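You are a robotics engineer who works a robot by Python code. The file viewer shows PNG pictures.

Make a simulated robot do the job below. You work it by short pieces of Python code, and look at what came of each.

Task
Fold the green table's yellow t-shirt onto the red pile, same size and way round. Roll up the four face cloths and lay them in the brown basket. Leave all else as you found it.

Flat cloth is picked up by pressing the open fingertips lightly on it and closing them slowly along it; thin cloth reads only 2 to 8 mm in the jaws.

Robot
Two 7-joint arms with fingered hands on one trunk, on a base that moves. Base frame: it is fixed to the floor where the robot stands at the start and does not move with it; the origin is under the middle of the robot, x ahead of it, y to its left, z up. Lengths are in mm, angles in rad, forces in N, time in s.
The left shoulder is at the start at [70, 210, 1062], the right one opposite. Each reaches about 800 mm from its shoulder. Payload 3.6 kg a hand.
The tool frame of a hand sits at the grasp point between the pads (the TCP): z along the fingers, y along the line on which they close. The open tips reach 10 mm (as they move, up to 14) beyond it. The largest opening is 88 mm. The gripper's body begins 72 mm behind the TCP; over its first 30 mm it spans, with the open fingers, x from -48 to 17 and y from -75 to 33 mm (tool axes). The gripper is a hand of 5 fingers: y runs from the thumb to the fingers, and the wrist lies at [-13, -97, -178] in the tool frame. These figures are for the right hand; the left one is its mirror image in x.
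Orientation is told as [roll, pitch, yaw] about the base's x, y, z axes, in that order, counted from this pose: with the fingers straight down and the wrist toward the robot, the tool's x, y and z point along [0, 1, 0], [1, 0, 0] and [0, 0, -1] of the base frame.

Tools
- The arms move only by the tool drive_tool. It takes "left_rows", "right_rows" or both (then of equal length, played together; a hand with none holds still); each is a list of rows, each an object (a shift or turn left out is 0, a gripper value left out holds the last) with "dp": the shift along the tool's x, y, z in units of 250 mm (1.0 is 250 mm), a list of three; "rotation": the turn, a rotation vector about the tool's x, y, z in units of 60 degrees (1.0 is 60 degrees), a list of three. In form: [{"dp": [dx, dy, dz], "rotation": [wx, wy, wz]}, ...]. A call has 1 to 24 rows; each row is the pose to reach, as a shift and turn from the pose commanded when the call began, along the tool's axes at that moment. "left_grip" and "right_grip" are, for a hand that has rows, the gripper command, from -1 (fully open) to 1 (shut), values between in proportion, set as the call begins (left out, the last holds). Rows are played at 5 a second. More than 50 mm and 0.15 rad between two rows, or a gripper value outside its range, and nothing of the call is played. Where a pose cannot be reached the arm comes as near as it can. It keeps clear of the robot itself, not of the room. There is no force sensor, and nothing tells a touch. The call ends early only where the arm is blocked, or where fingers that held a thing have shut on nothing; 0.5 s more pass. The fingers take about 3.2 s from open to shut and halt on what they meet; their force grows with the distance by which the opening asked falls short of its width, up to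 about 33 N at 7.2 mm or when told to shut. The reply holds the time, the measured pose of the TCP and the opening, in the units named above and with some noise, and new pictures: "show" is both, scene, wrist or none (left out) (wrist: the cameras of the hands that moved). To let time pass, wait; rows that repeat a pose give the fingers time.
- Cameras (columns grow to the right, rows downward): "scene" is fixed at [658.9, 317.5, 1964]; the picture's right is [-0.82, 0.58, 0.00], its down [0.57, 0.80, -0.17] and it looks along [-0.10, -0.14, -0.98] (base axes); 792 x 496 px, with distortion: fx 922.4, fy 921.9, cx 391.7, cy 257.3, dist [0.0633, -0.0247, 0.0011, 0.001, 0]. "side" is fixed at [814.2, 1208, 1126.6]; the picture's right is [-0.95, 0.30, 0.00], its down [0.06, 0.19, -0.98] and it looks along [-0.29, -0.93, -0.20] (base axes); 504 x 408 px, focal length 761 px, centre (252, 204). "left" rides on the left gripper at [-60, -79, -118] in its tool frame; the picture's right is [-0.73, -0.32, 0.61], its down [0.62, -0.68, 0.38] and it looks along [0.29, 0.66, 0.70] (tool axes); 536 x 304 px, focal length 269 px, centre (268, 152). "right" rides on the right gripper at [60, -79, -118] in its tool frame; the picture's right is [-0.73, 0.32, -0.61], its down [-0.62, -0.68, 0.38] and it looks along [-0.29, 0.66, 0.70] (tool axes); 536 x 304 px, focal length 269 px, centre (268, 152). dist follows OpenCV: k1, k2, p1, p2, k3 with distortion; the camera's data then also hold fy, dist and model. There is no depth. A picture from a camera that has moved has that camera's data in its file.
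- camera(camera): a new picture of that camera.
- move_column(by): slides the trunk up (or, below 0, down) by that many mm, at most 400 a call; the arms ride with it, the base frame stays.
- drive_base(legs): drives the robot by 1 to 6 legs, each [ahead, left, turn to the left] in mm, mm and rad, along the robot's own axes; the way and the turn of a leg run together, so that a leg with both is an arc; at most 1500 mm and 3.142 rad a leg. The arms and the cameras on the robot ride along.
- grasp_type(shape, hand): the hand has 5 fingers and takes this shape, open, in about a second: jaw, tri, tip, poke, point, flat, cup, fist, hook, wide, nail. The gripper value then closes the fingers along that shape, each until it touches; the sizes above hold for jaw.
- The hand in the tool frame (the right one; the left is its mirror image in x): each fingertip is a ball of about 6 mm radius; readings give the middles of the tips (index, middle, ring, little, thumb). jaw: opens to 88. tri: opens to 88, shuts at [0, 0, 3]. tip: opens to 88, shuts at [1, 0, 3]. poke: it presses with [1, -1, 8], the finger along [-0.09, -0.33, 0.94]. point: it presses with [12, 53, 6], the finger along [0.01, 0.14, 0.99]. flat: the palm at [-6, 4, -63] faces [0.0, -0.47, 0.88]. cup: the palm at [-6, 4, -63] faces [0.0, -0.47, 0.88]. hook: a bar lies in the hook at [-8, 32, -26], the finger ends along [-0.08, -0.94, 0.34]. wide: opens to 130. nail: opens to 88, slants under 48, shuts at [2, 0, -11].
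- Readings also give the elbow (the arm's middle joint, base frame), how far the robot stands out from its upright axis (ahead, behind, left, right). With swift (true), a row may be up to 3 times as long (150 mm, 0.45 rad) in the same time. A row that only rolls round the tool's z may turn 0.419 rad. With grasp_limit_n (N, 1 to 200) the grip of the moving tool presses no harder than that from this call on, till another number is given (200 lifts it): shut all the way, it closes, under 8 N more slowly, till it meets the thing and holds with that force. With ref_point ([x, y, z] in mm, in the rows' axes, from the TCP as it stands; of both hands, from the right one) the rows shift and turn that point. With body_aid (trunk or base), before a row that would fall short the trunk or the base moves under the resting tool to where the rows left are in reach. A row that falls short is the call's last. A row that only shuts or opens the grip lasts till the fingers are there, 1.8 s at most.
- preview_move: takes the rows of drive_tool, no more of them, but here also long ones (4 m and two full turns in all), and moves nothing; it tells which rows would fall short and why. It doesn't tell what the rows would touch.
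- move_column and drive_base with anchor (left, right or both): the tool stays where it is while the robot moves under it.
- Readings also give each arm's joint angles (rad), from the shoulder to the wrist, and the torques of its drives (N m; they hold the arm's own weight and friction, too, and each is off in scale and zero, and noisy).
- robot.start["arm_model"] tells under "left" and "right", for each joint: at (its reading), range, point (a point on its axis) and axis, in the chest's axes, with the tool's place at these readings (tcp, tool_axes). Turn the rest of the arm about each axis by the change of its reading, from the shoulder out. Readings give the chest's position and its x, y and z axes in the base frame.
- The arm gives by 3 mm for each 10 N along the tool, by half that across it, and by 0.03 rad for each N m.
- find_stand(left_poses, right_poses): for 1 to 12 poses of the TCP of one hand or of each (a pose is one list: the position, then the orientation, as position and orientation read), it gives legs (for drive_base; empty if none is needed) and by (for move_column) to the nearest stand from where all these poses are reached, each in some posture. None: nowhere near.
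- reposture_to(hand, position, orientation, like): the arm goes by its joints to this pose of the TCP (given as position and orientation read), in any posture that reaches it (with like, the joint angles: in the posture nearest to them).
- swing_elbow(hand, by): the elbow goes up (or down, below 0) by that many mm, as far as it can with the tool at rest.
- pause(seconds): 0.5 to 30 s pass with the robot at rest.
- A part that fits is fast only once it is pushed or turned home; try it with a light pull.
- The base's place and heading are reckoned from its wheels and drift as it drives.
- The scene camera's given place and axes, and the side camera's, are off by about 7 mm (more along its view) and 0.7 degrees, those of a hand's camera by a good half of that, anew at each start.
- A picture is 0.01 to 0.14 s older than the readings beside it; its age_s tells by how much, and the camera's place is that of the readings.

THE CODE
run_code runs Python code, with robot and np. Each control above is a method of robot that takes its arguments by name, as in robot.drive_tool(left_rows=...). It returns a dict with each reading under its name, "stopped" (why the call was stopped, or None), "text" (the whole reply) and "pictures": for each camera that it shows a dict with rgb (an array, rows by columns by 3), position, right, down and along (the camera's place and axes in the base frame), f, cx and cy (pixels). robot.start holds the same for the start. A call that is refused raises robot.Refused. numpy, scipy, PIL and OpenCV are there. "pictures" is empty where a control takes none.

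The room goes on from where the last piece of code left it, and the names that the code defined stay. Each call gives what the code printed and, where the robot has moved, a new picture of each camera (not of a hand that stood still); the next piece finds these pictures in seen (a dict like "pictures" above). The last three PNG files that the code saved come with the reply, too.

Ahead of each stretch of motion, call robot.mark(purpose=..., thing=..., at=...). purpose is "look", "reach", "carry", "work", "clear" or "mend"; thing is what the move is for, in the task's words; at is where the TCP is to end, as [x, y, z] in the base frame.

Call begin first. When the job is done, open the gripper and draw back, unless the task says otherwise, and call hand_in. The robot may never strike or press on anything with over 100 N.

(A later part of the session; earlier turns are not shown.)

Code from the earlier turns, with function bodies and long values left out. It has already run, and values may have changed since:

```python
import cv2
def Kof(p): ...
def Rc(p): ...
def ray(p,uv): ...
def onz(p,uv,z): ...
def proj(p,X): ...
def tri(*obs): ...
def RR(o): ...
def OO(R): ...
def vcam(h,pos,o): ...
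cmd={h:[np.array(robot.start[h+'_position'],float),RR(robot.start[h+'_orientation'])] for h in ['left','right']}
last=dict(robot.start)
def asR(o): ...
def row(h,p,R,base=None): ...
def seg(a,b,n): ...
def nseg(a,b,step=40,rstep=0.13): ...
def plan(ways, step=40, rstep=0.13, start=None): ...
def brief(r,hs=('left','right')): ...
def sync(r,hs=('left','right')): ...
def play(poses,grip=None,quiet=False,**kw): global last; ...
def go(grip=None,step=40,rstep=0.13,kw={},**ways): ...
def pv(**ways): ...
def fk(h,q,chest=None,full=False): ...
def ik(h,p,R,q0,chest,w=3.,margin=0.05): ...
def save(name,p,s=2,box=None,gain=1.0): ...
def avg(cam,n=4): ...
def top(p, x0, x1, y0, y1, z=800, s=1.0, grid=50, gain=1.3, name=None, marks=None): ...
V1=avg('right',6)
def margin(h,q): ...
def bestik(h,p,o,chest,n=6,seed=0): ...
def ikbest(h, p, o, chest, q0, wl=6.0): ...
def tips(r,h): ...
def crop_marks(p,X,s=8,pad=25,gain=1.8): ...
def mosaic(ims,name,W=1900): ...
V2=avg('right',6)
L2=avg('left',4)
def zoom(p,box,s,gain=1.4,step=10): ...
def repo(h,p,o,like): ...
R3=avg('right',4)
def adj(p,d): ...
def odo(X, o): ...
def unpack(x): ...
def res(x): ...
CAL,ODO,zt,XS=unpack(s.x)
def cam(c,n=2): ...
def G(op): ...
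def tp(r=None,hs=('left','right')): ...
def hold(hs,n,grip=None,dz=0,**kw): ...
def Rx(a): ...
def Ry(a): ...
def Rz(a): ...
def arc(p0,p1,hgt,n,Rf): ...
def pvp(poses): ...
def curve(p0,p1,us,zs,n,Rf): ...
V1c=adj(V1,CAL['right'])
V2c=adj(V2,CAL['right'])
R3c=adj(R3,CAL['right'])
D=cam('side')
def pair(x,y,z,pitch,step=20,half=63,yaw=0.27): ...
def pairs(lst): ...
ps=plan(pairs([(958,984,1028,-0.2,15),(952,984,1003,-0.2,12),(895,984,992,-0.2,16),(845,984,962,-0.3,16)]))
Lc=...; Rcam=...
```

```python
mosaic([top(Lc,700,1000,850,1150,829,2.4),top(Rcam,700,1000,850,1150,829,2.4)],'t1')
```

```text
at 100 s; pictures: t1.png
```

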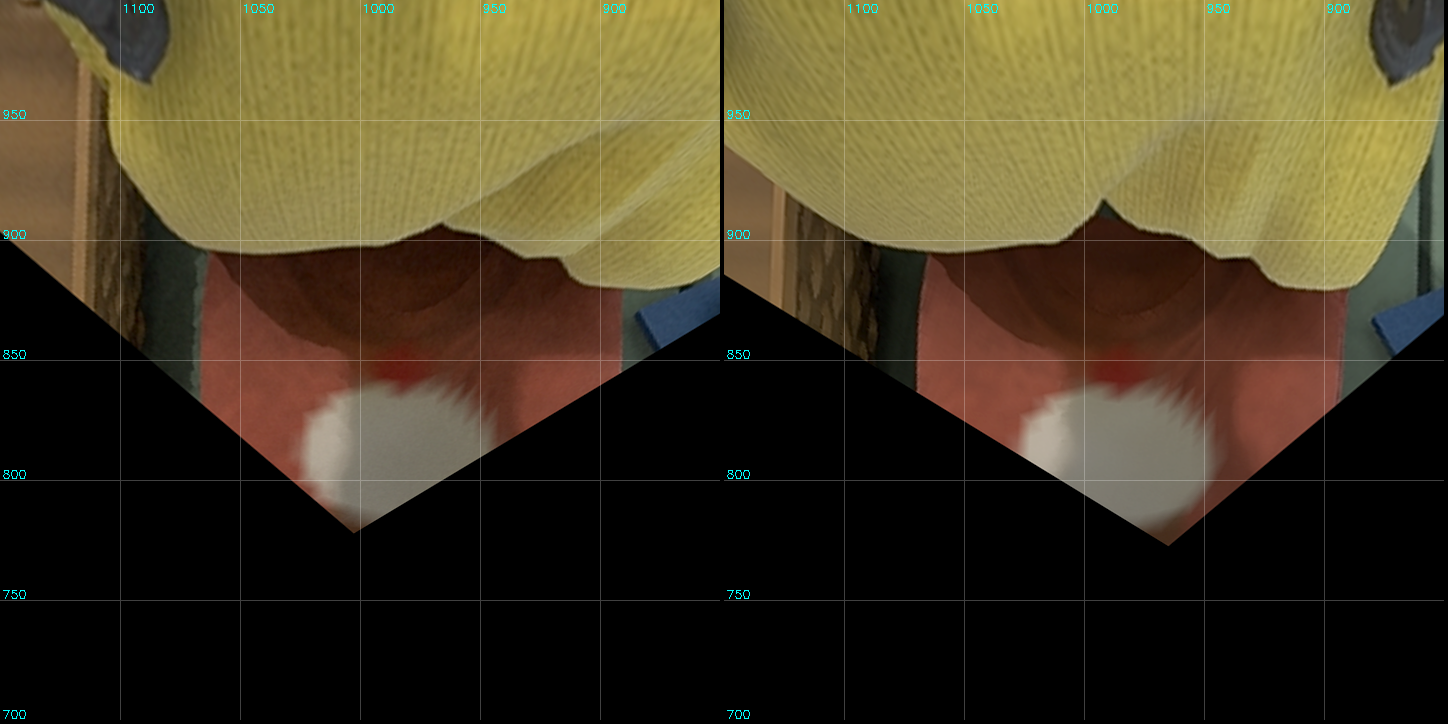

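```python
ps=plan(pairs([(795,983,917,-0.4,16),(755,983,875,-0.55,14),(737,983,856,-0.6,9)]))
if pvp(ps):
    play(ps);tp()
    Lc=cam('left');Rcam=cam('right')
    mosaic([zoom(Lc,(200,0,536,304),2,step=50,gain=1.7),zoom(Rcam,(0,0,336,304),2,step=50,gain=1.7)],'t1')
```

```text
['every row is in reach']
  left [736.9, 1046.2, 857.9] [0.176, -0.576, -0.318] open 0.0 elbow [536.0, 1345.0, 1084.0] q [1.403, 0.604, -2.044, 2.054, -0.164, -1.299, 1.773]
  right [738.0, 920.3, 859.4] [-0.176, -0.581, 0.316] open 0.0 elbow [536.0, 626.0, 1094.0] q [1.447, 0.574, -2.091, 2.044, -0.155, -1.293, 1.813]
  t 102.6 stopped None chest [204.6, 984.5, 1141.9]
   left tool tips [[-6.0, 5.6, 5.1], [8.0, 5.2, 4.9], [23.0, -2.2, -0.3], [36.5, 0.0, -10.0], [-1.1, -8.7, 3.6]] 
      z bottoms [849.9 851.9 854.3 865.5 844. ] tq [9.5, 1.03, 2.84, 0.85, 0.11, 0.06, -0.04]
   right tool tips [[6.2, 4.3, 4.2], [-9.5, 2.7, 4.8], [-24.8, -1.2, 0.5], [-36.1, -0.1, -10.8], [0.7, -10.3, 2.1]] 
      z bottoms [851.4 852.3 856.  867.5 845.9] tq [7.68, -0.21, 2.25, 1.62, 0.52, 0.23, 0.0]
at 104 s; pictures: scene, right, left, side, t1.png
```

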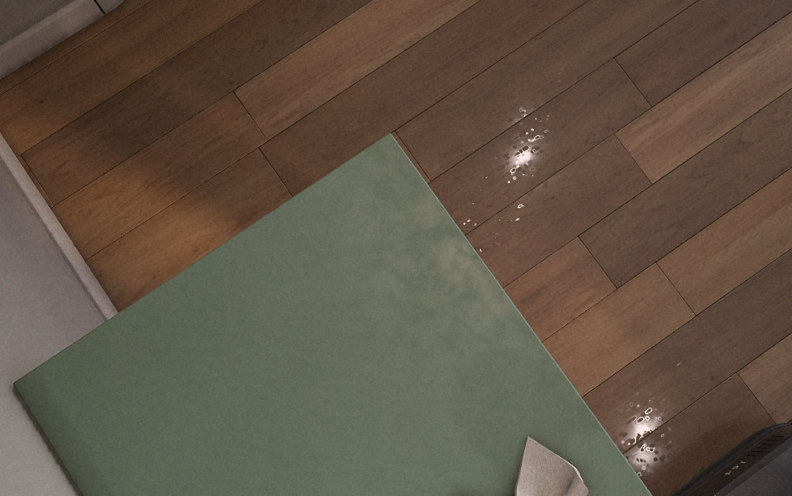

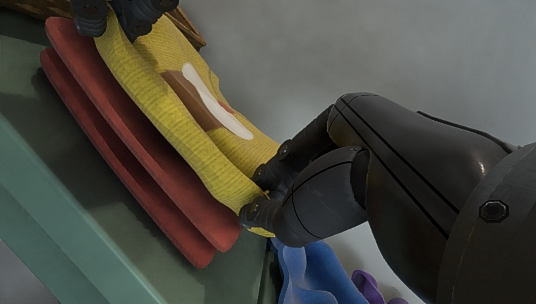

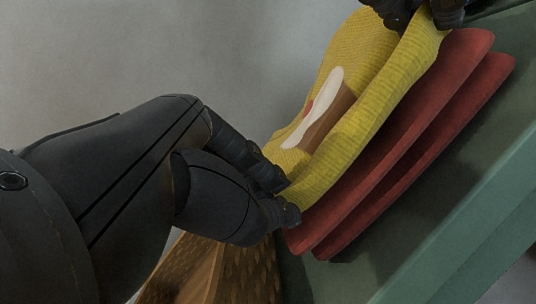

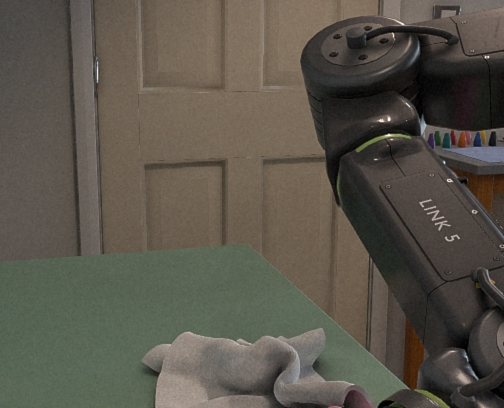

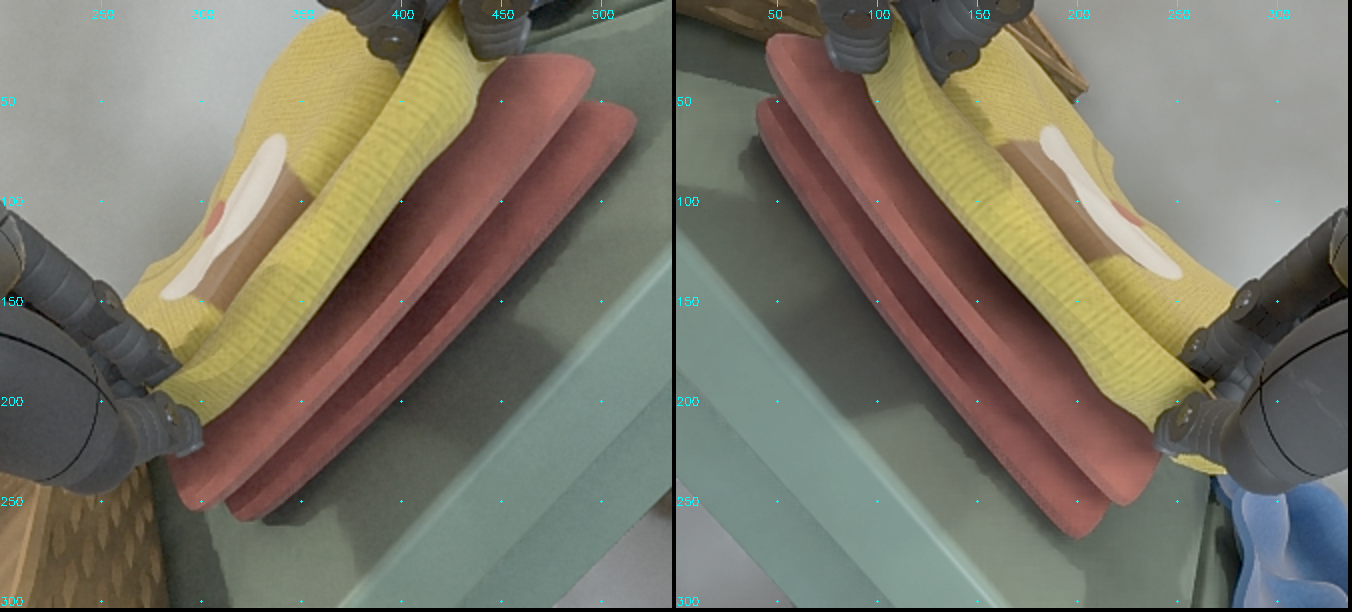

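```python
print(tri((Lc,(299,255)),(Rcam,(45,23))),tri((Lc,(496,34)),(Rcam,(222,252))))
print(tri((Lc,(322,260)),(Rcam,(40,55))),tri((Lc,(517,59)),(Rcam,(200,268))))
print('cherry',tri((Lc,(306,110)),(Rcam,(225,106))))
```

```text
(array([ 727.6, 1061.3,  830.4]), [array([-0.2, -0.3]), array([-0.4,  0.2])]) (array([726.5, 908.8, 824.3]), [array([2. , 0.9]), array([ 1.3, -1.3])])
(array([ 738.9, 1060. ,  809.9]), [array([0.2, 0.2]), array([ 0.4, -0.1])]) (array([730.1, 907.3, 804.1]), [array([1.4, 0.6]), array([ 0.9, -0.9])])
cherry (array([840., 985., 856.]), [array([0., 0.]), array([ 0., -0.])])
at 104 s; pictures: none, as the robot has not moved
```

```python
robot.mark(purpose='clear',thing='yellow t-shirt',at=[700,1070,1010])
play(plan(pairs([(738,983,862,-0.6,3),(738,983,868,-0.6,2)])),{'left':G(36),'right':G(36)},quiet=True)
play(plan(pairs([(712,983,872,-0.55,10),(700,983,915,-0.35,20),(740,983,1020,0.0,30,75)])))
Lc=cam('left');Rcam=cam('right')
mosaic([top(Lc,680,980,850,1150,848,2.4),top(Rcam,680,980,850,1150,848,2.4),zoom(Lc,(250,50,536,304),3,step=50,gain=1.5),zoom(Rcam,(0,50,286,304),3,step=50,gain=1.5)],'t1',1750)
```

```text
left [740.0, 1058.7, 1020.4] [-0.003, 0.004, -0.272] open 37.8 elbow [522.0, 1361.0, 1216.0] q [1.885, 0.674, -1.765, 1.923, 1.234, -1.147, 1.1]
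  right [740.3, 908.8, 1020.7] [-0.002, 0.003, 0.267] open 35.5 elbow [516.0, 611.0, 1231.0] q [1.946, 0.639, -1.84, 1.908, 1.265, -1.094, 1.114]
  t 108.8 stopped None chest [205.4, 984.6, 1141.8]
at 109 s; pictures: scene, right, left, side, t1.png
```

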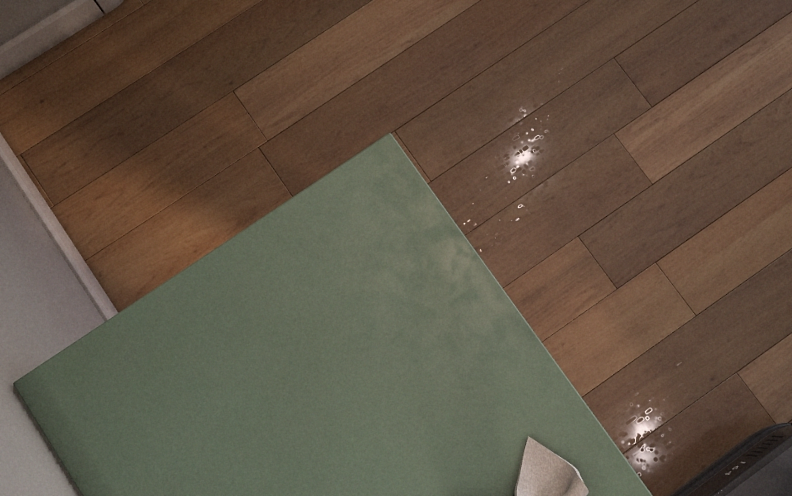

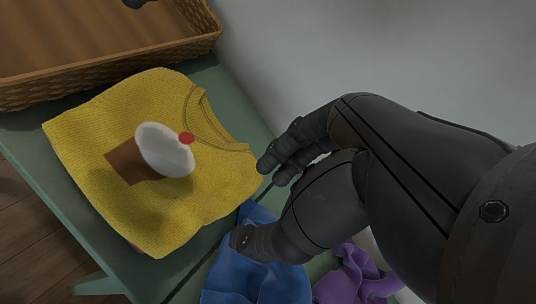

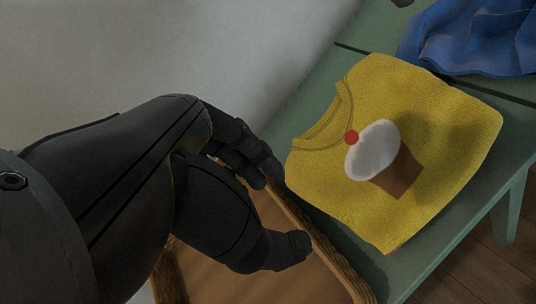

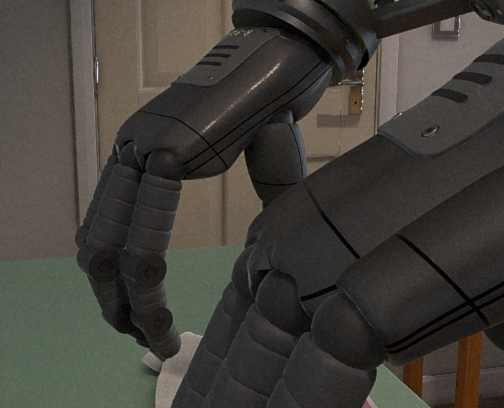

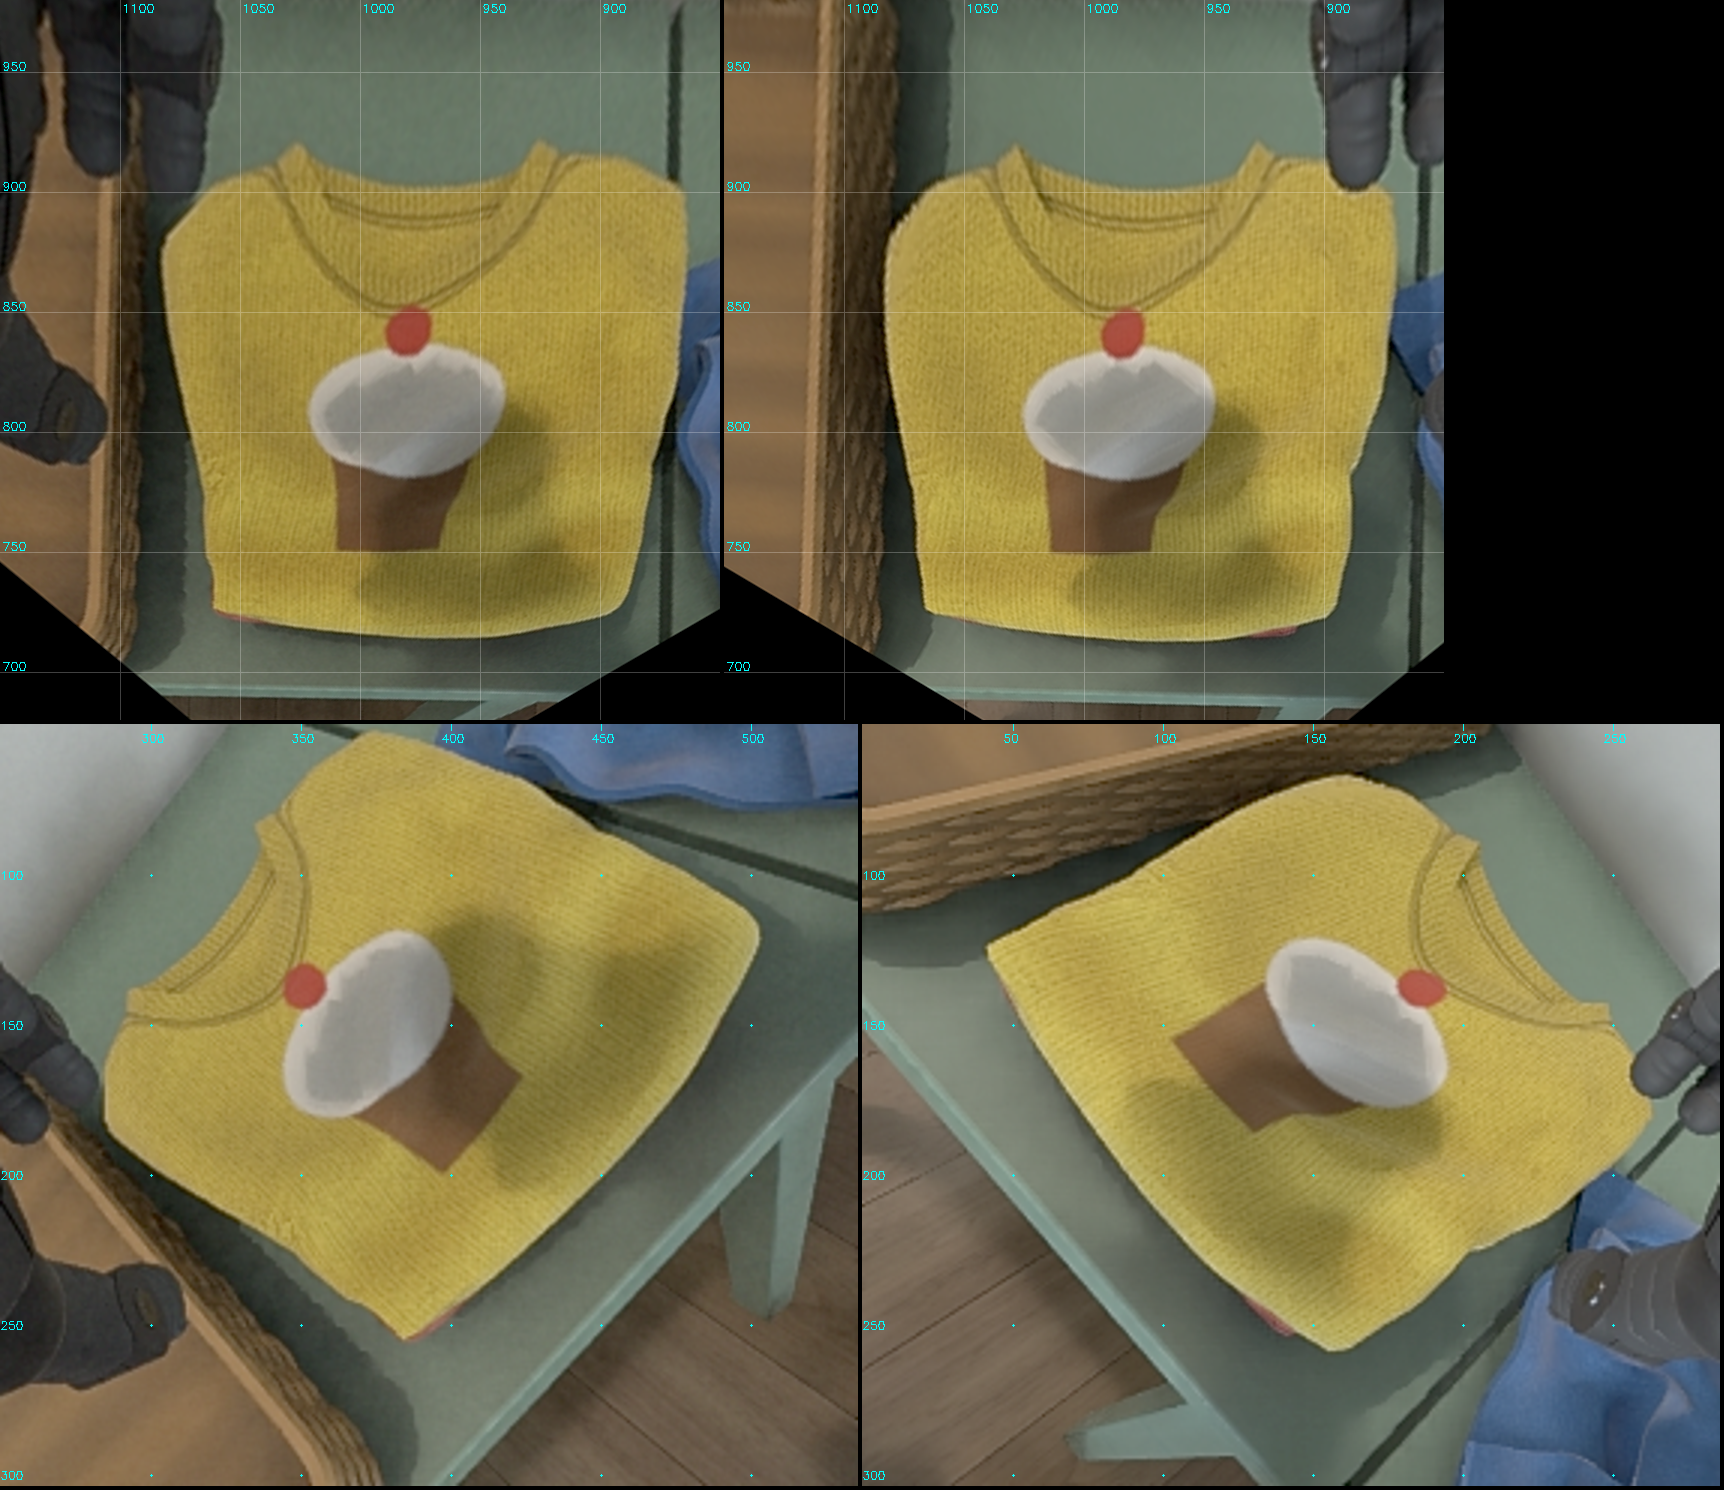

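```python
Ltop,Rtop=Lc,Rcam
oL=Ry(-0.3)@Rx(-0.45)@RR((0,0,-1.5));oR=Ry(-0.3)@Rx(0.45)@RR((0,0,1.5))
ps=plan({'left':[((800,1140,980),Ry(-0.15)@Rx(-0.2)@RR((0,0,-0.9)),30),((845,1175,915),oL,25)],'right':[((800,825,980),Ry(-0.15)@Rx(0.2)@RR((0,0,0.9)),30),((845,780,915),oR,25)]})
if pvp(ps):
    robot.mark(purpose='mend',thing='yellow t-shirt, tuck in the shoulders',at=[845,1175,915])
    play(ps)
    Lc=cam('left');Rcam=cam('right')
    mosaic([zoom(Lc,(200,0,536,304),3,step=50,gain=1.6),zoom(Rcam,(0,0,336,304),3,step=50,gain=1.6)],'t1',2100)
```

```text
['every row is in reach']
  left [845.1, 1175.8, 915.4] [0.302, -0.45, -1.642] open 37.8 elbow [522.0, 1358.0, 1061.0] q [1.215, 0.656, -1.19, 0.843, 2.388, -1.225, -1.789]
  right [845.1, 779.7, 915.6] [-0.3, -0.456, 1.635] open 35.5 elbow [521.0, 612.0, 1065.0] q [1.237, 0.632, -1.218, 0.777, 2.419, -1.26, -1.822]
  t 111.8 stopped None chest [205.4, 984.4, 1141.5]
at 112 s; pictures: scene, right, left, side
```

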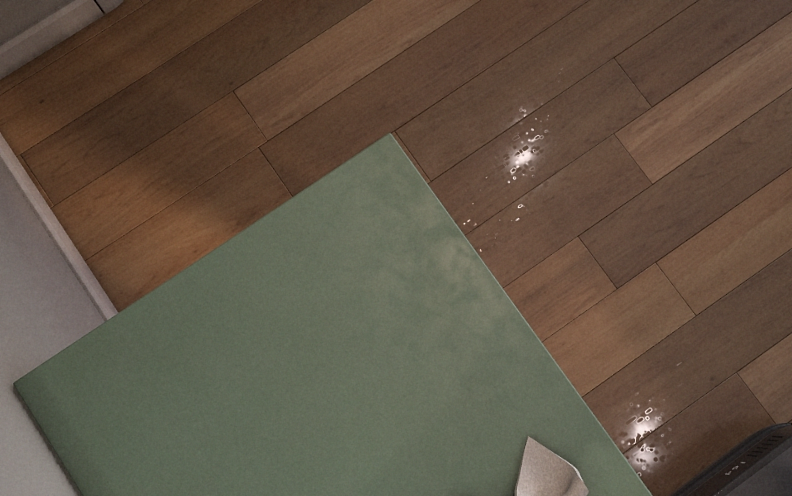

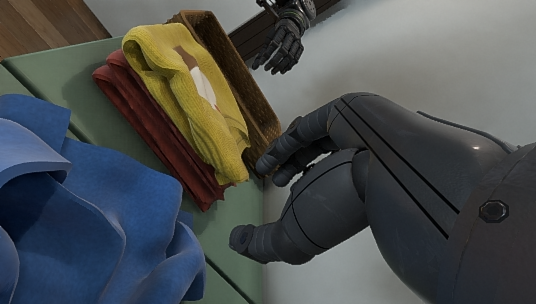

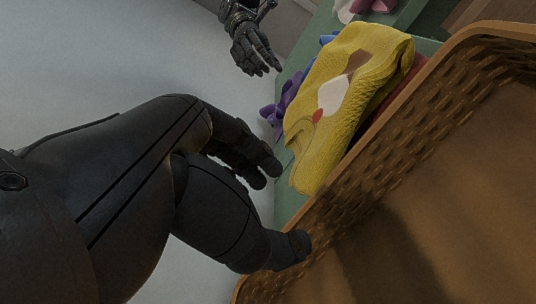

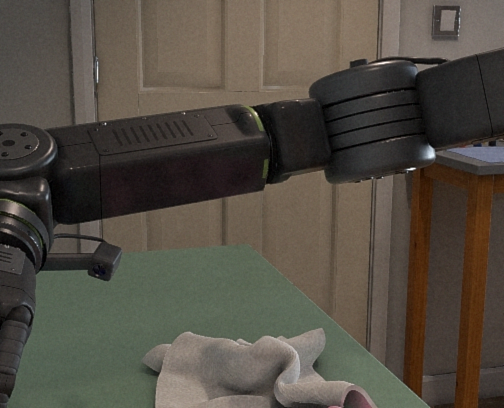

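```python
def upright(p,target,halfw,W=900,H=520,gain=1.6,ret=False):
    o=np.array(p['position']);a=np.array(target,float)-o;d=np.linalg.norm(a);a/=d
    r=np.cross(a,[0,0,1.]);r/=np.linalg.norm(r);dn=np.cross(a,r);f=W/2*d/halfw
    v=dict(position=o,right=r,down=dn,along=a,f=f,cx=W/2,cy=H/2)
    Hm=Kof(p)@Rc(p)@Rc(v).T@np.linalg.inv(Kof(v))
    im=cv2.warpPerspective(p['rgb'],Hm,(W,H),flags=cv2.INTER_CUBIC|cv2.WARP_INVERSE_MAP)
    im=(255*(im/255.)**(1/gain)).astype(np.uint8)
    return (im,v) if ret else im
Lc=cam('left',4);Rcam=cam('right',4)
mosaic([upright(Rcam,(820,900,840),125,1300,560),upright(Lc,(820,1070,845),125,1300,560)],'u1')
```

```text
at 112 s; pictures: u1.png
```

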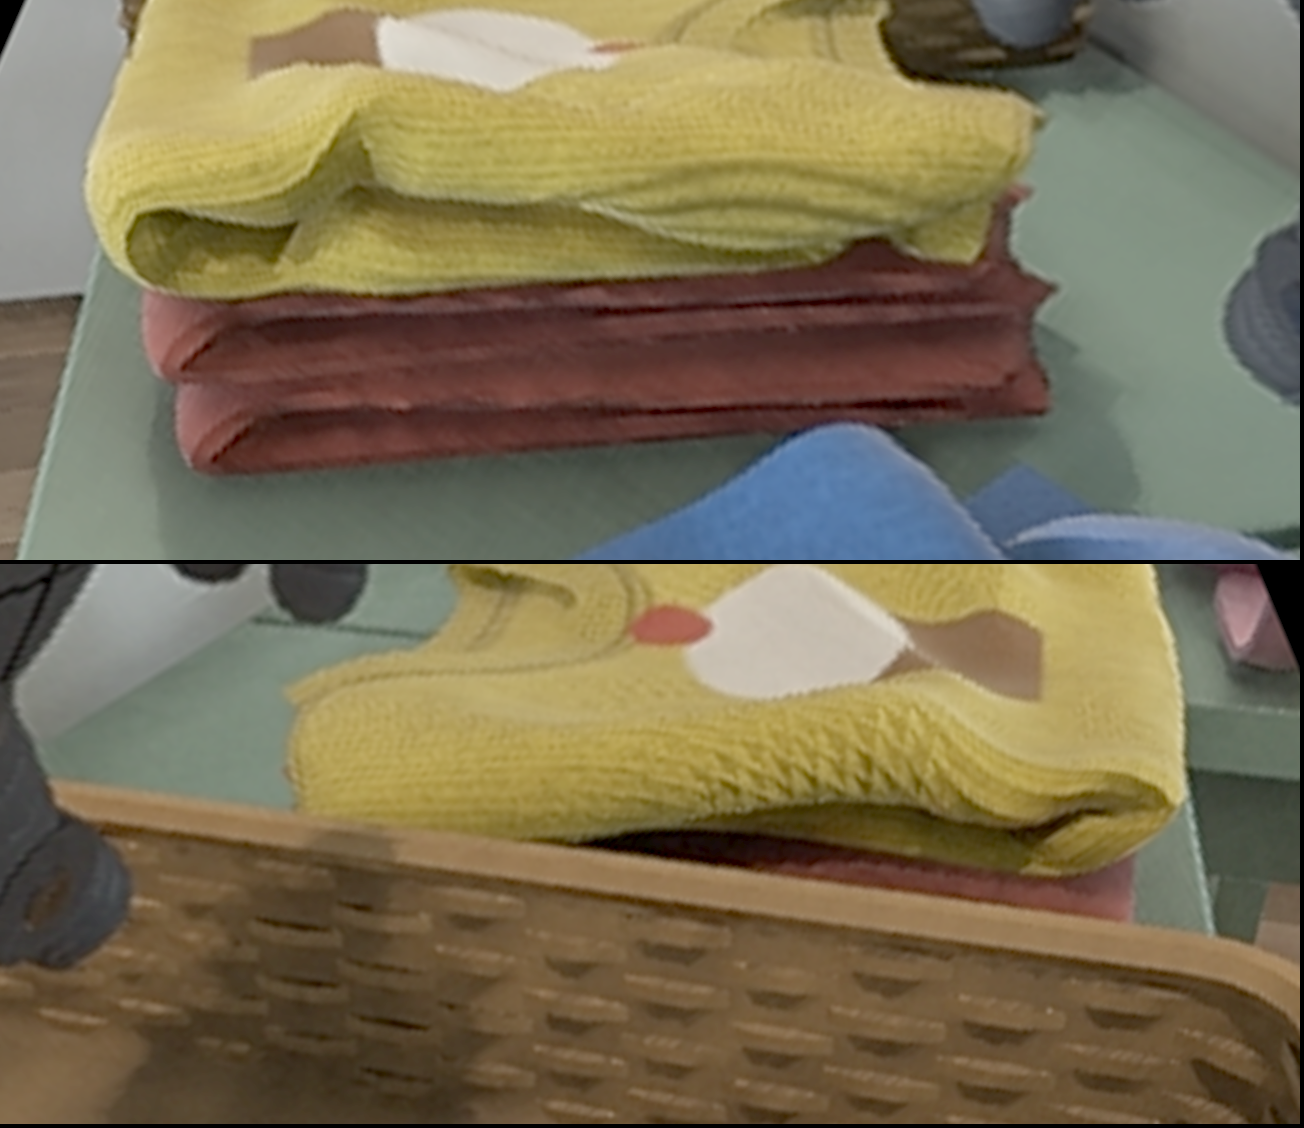

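```python
def ony(p,uv,y):
    d=ray(p,uv);o=np.array(p['position'],float);return (o+d*((y-o[1])/d[:,1])[:,None]).squeeze()
_,vR=upright(Rcam,(820,900,840),125,1300,560,ret=True);_,vL=upright(Lc,(820,1070,845),125,1300,560,ret=True)
print(Rcam['position'],Lc['position'])
for n,uv,y in [('pile bottom',(760,425),897),('pile top/hem',(600,280),893),('hem top',(500,215),900),('tube bottom',(760,248),878),('tube mid',(760,160),870),('tube top',(760,70),890),('tube bottom near',(480,203),888),('blue peak',(845,425),840)]: print('R',n,ony(vR,uv,y))
for n,uv,y in [('tube bottom',(620,840-564),1075),('tube top',(600,725-564),1060),('rim',(600,850-564),1100)]: print('L',n,ony(vL,uv,y))
print('rim pts',tri((Ltop,(350,283)),(Lc,(372,124))))
mosaic([top(Ltop,680,1050,1040,1250,858,2),top(Rtop,680,1050,1040,1250,858,2),top(Lc,680,1050,1040,1250,858,2)],'u2')
```

```text
[759.7 654.8 967.4] [ 762.6 1296.   967.6]
R pile bottom [842.4 897.  805.6]
R pile top/hem [808.8 893.  844.8]
R hem top [791.7 900.  856.7]
R tube bottom [834.6 878.  855.4]
R tube mid [831.4 870.  875.6]
R tube top [837.4 890.  884.1]
R tube bottom near [786.8 888.  864.8]
R blue peak [837.2 840.  841.5]
L tube bottom [ 824.6 1075.   847.8]
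L tube top [ 832.5 1060.   864.4]
L rim [ 821.1 1100.   859. ]
rim pts (array([ 763.1, 1106.8,  853.6]), [array([-22.4, -22.6]), array([ 36.3, -26.2])])
at 112 s; pictures: u2.png
```

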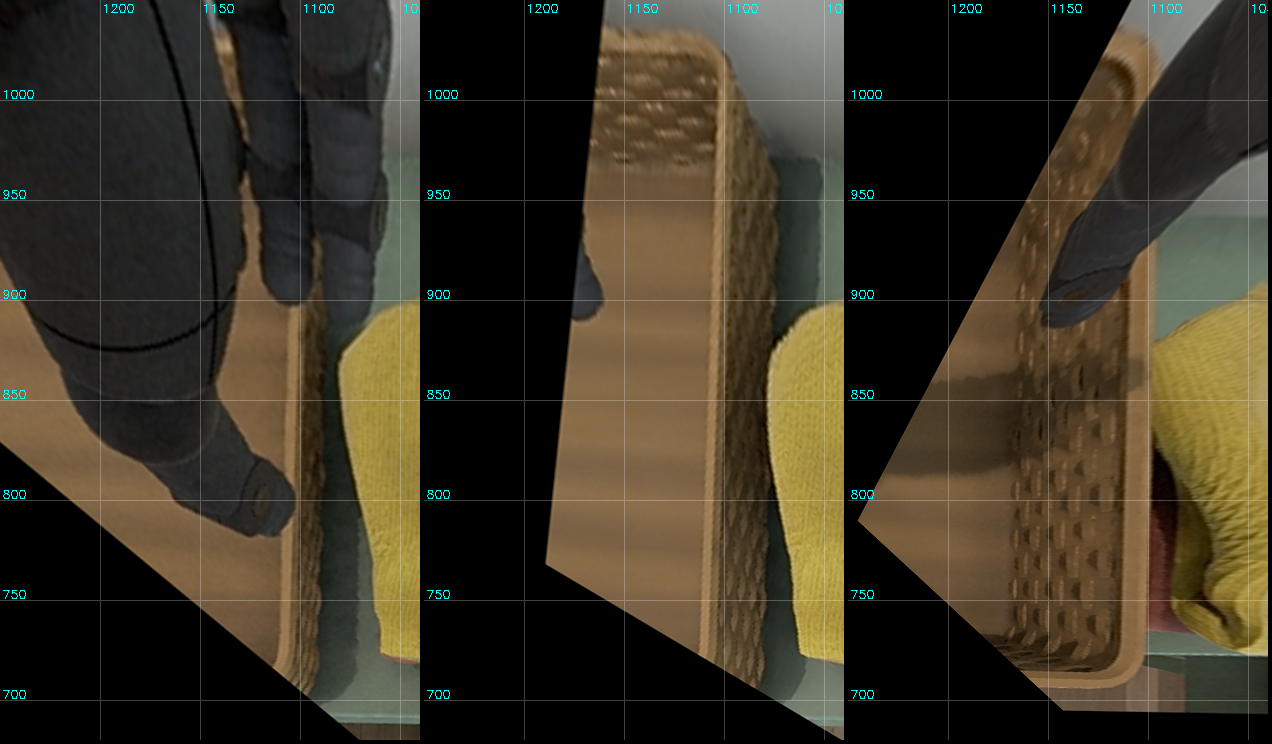

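```python
def at_tip(P,R,off): return np.array(P,float)-R@np.array(off,float)
oL=Ry(-0.15)@Rx(-0.15)@RR((0,0,-1.55));oL2=Ry(-0.15)@Rx(-0.25)@RR((0,0,-1.55));oR=Ry(-0.15)@Rx(0.45)@RR((0,0,1.55))
fl=(8.7,50,2.7);fr=(-9,4,3)
WL=[(at_tip((858,1092,895),oL,fl),oL,14),(at_tip((858,1089,868),oL,fl),oL,8),(at_tip((858,1087,846),oL,fl),oL,6)]
WR=[(at_tip((858,835,895),oR,fr),oR,14),(at_tip((858,858,872),oR,fr),oR,8),(at_tip((858,872,853),oR,fr),oR,6)]
ps=plan({'left':WL,'right':WR})
print([ (w[0].round(),(w[0]+w[1]@[0,-50.8,0]).round()) for w in WL])
if pvp(ps):
    robot.mark(purpose='mend',thing='yellow t-shirt, tuck in the shoulders',at=WL[-1][0].round().tolist())
    play(ps,{'left':-1,'right':G(6)});tp()
    Lc=cam('left',3);Rcam=cam('right',3)
    mosaic([upright(Rcam,(830,900,850),110,900,600),upright(Lc,(830,1070,850),110,900,600)],'u1')
```

```text
[(array([ 849., 1142.,  889.]), array([ 849., 1192.,  881.])), (array([ 849., 1139.,  862.]), array([ 849., 1189.,  854.])), (array([ 849., 1137.,  840.]), array([ 849., 1187.,  832.]))]
['every row is in reach']
  left [849.8, 1137.0, 839.5] [0.147, -0.155, -1.576] open 88.1 elbow [549.0, 1305.0, 1061.0] q [1.267, 0.468, -1.396, 0.719, 2.182, -1.147, -1.618]
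  right [851.3, 866.8, 852.1] [-0.155, -0.447, 1.618] open 5.1 elbow [558.0, 714.0, 1048.0] q [1.223, 0.276, -1.222, 0.356, 2.356, -1.34, -1.873]
  t 115.0 stopped None chest [206.2, 984.5, 1141.4]
   left tool tips [[-4.9, 49.7, 2.1], [8.7, 50.3, 2.8], [23.3, 50.1, 1.1], [36.1, 46.6, -15.8], [0.1, -50.2, 1.0]] 
      z bottoms [838.4 839.8 843.5 861.4 824.8] tq [16.46, 1.61, 3.56, 0.22, 0.43, 0.09, -0.04]
   right tool tips [[5.3, 8.5, 4.2], [-9.4, 9.2, 2.5], [-22.7, 9.9, 0.6], [-35.7, 10.9, -10.2], [-0.1, -10.0, 3.8]] 
      z bottoms [845.3 849.2 853.  864.9 838.4] tq [15.26, 0.95, 2.74, 2.22, 0.65, 0.03, -0.04]
at 115 s; pictures: scene, right, left, side, u1.png
```

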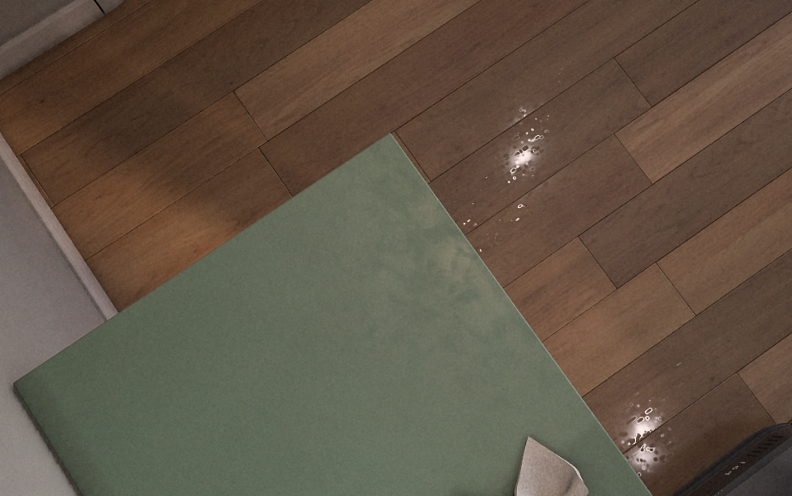

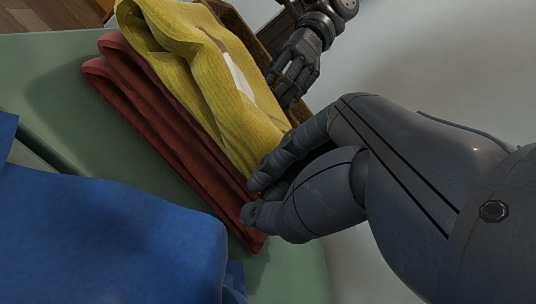

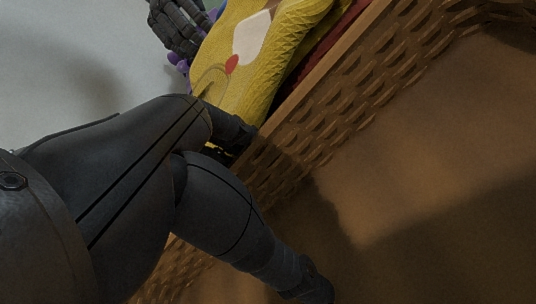

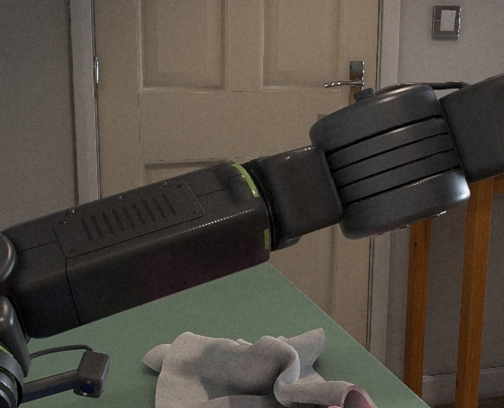

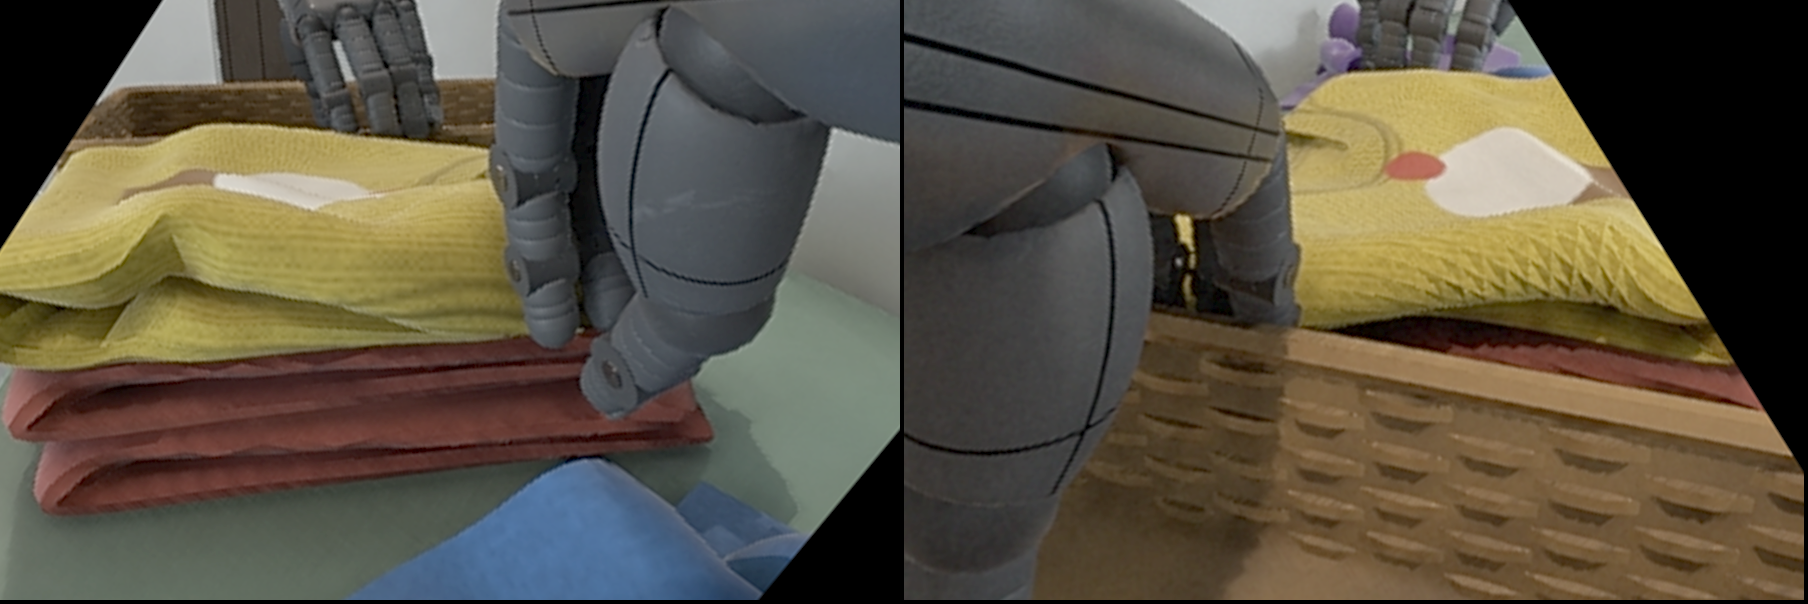

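```python
pL=cmd['left'][0].copy();pR=cmd['right'][0].copy()
ps=plan({'left':[(pL+[0,-16,-1],oL,4),(pL+[0,-32,1],oL,4)],'right':[(pR+[0,17,0],oR,4),(pR+[0,35,3],oR,4)]})
if pvp(ps):
    robot.mark(purpose='mend',thing='yellow t-shirt, tuck in the shoulders',at=(pL+[0,-32,1]).round().tolist())
    play(ps);tp()
    Lc=cam('left',3);Rcam=cam('right',3)
    mosaic([upright(Rcam,(830,920,860),110,900,600),upright(Lc,(830,1050,860),110,900,600)],'u1')
```

```text
['every row is in reach']
  left [849.6, 1105.1, 841.6] [0.15, -0.161, -1.572] open 86.6 elbow [554.0, 1296.0, 1063.0] q [1.283, 0.436, -1.445, 0.763, 2.201, -1.082, -1.566]
  right [848.6, 902.4, 856.4] [-0.155, -0.447, 1.62] open 5.1 elbow [555.0, 707.0, 1046.0] q [1.225, 0.304, -1.318, 0.529, 2.424, -1.211, -1.792]
  t 118.4 stopped None chest [205.6, 984.6, 1141.2]
   left tool tips [[-5.2, 48.8, 2.2], [8.7, 51.8, 3.3], [23.3, 50.1, 1.1], [36.1, 46.6, -15.8], [0.1, -50.2, 1.0]] 
      z bottoms [840.5 842.  846.  863.8 826.6] tq [14.94, 0.73, 2.67, 0.03, 0.11, -0.03, -0.08]
   right tool tips [[5.3, 8.5, 4.2], [-9.4, 9.2, 2.5], [-22.7, 9.9, 0.6], [-35.7, 10.9, -10.2], [-0.1, -10.0, 3.8]] 
      z bottoms [849.6 853.5 857.3 869.2 842.7] tq [15.18, 0.25, 3.26, 1.69, 0.74, -0.17, 0.01]
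at 119 s; pictures: scene, right, left, side, u1.png
```

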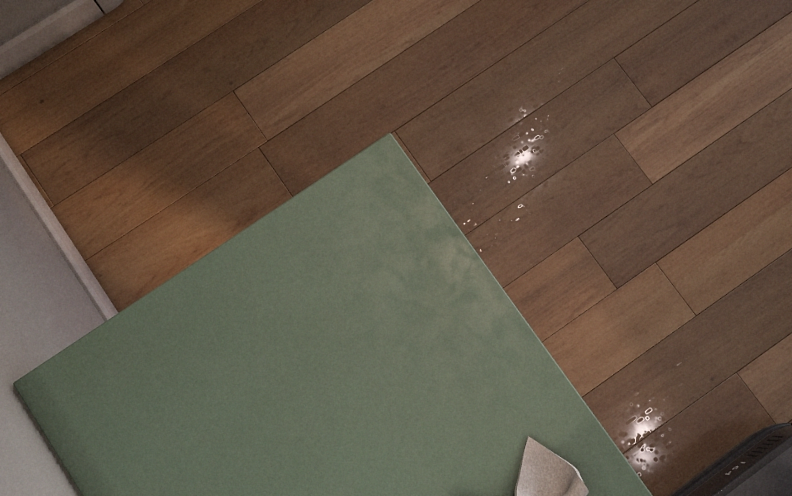

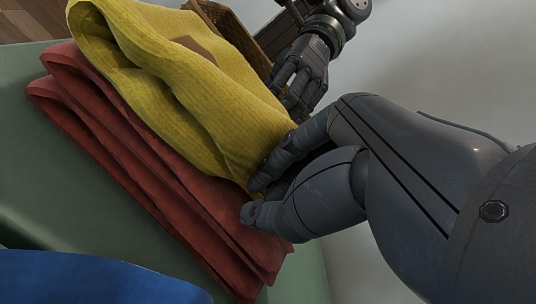

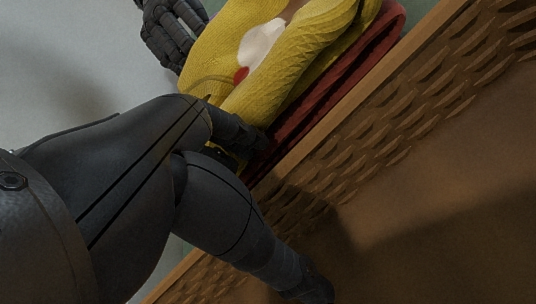

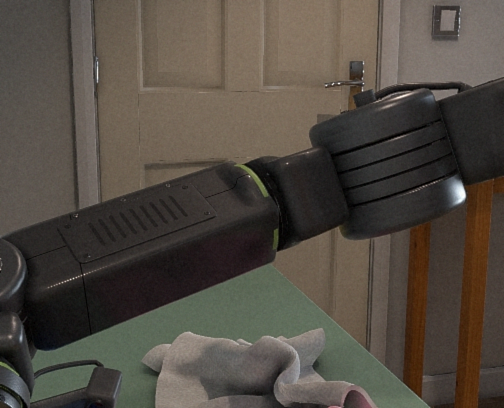

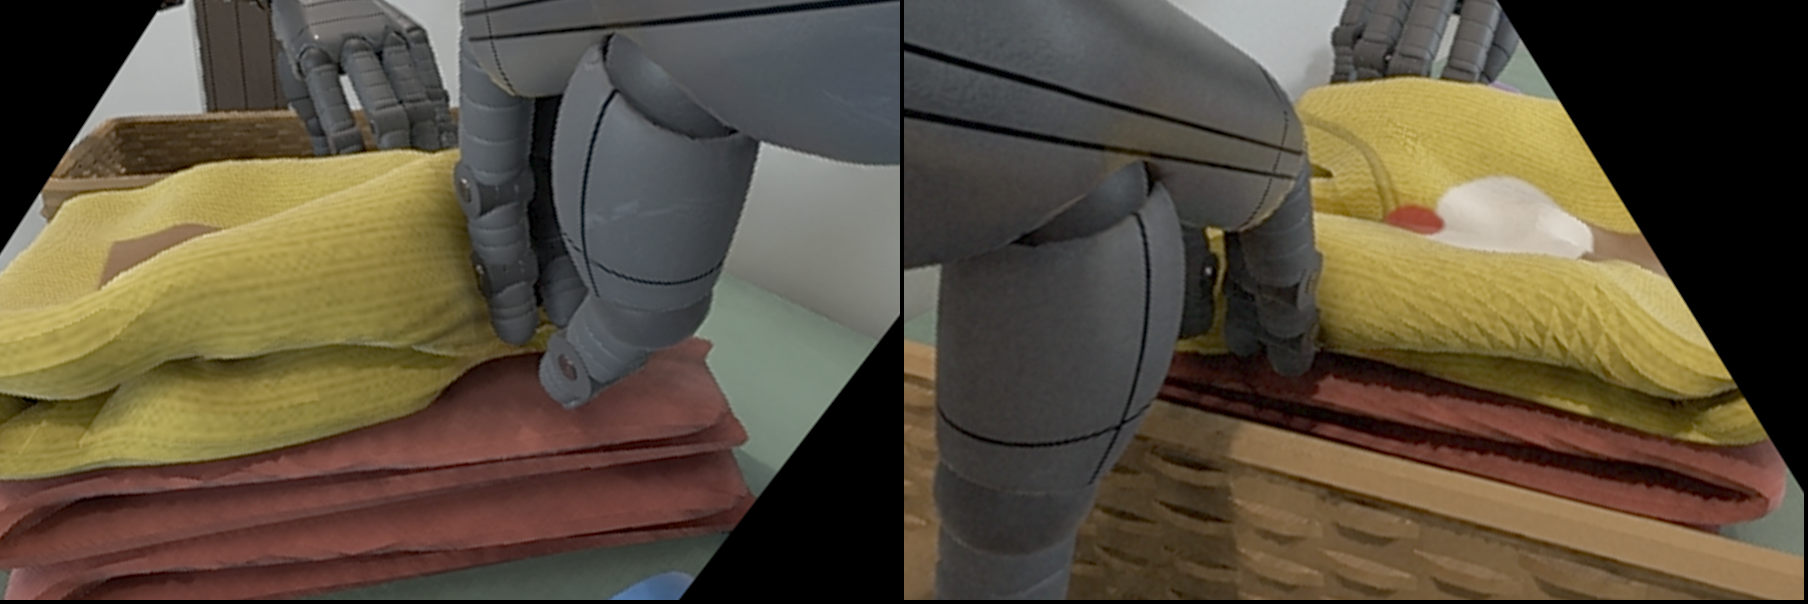

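```python
robot.mark(purpose='clear',thing='yellow t-shirt',at=[760,1090,1000])
pL=cmd['left'][0].copy();pR=cmd['right'][0].copy()
go(left=[(pL+[0,24,4],oL,8),(pL+[-5,30,65],oL,20),((760,1090,1000),(0,0,-0.5),30)],right=[(pR+[0,-30,2],oR,8),(pR+[-10,-50,50],oR,20),((760,875,1000),(0,0,0.5),30)])
Lc=cam('left',3);Rcam=cam('right',3)
mosaic([top(Lc,680,980,850,1150,858,2.4),top(Rcam,680,980,850,1150,858,2.4),upright(Lc,(820,985,855),150,860,700),upright(Rcam,(820,985,855),150,860,700)],'u1',1750)
```

```text
left [760.8, 1090.7, 1000.2] [-0.004, -0.007, -0.496] open 86.6 elbow [506.0, 1385.0, 1209.0] q [1.89, 0.764, -1.861, 1.843, 1.363, -0.909, 0.712]
  right [758.9, 874.9, 1001.1] [-0.004, -0.002, 0.494] open 5.1 elbow [499.0, 591.0, 1236.0] q [2.011, 0.712, -2.016, 1.834, 1.431, -0.815, 0.723]
  t 122.8 stopped None chest [205.2, 984.5, 1140.9]
at 123 s; pictures: scene, right, left, side, u1.png
```

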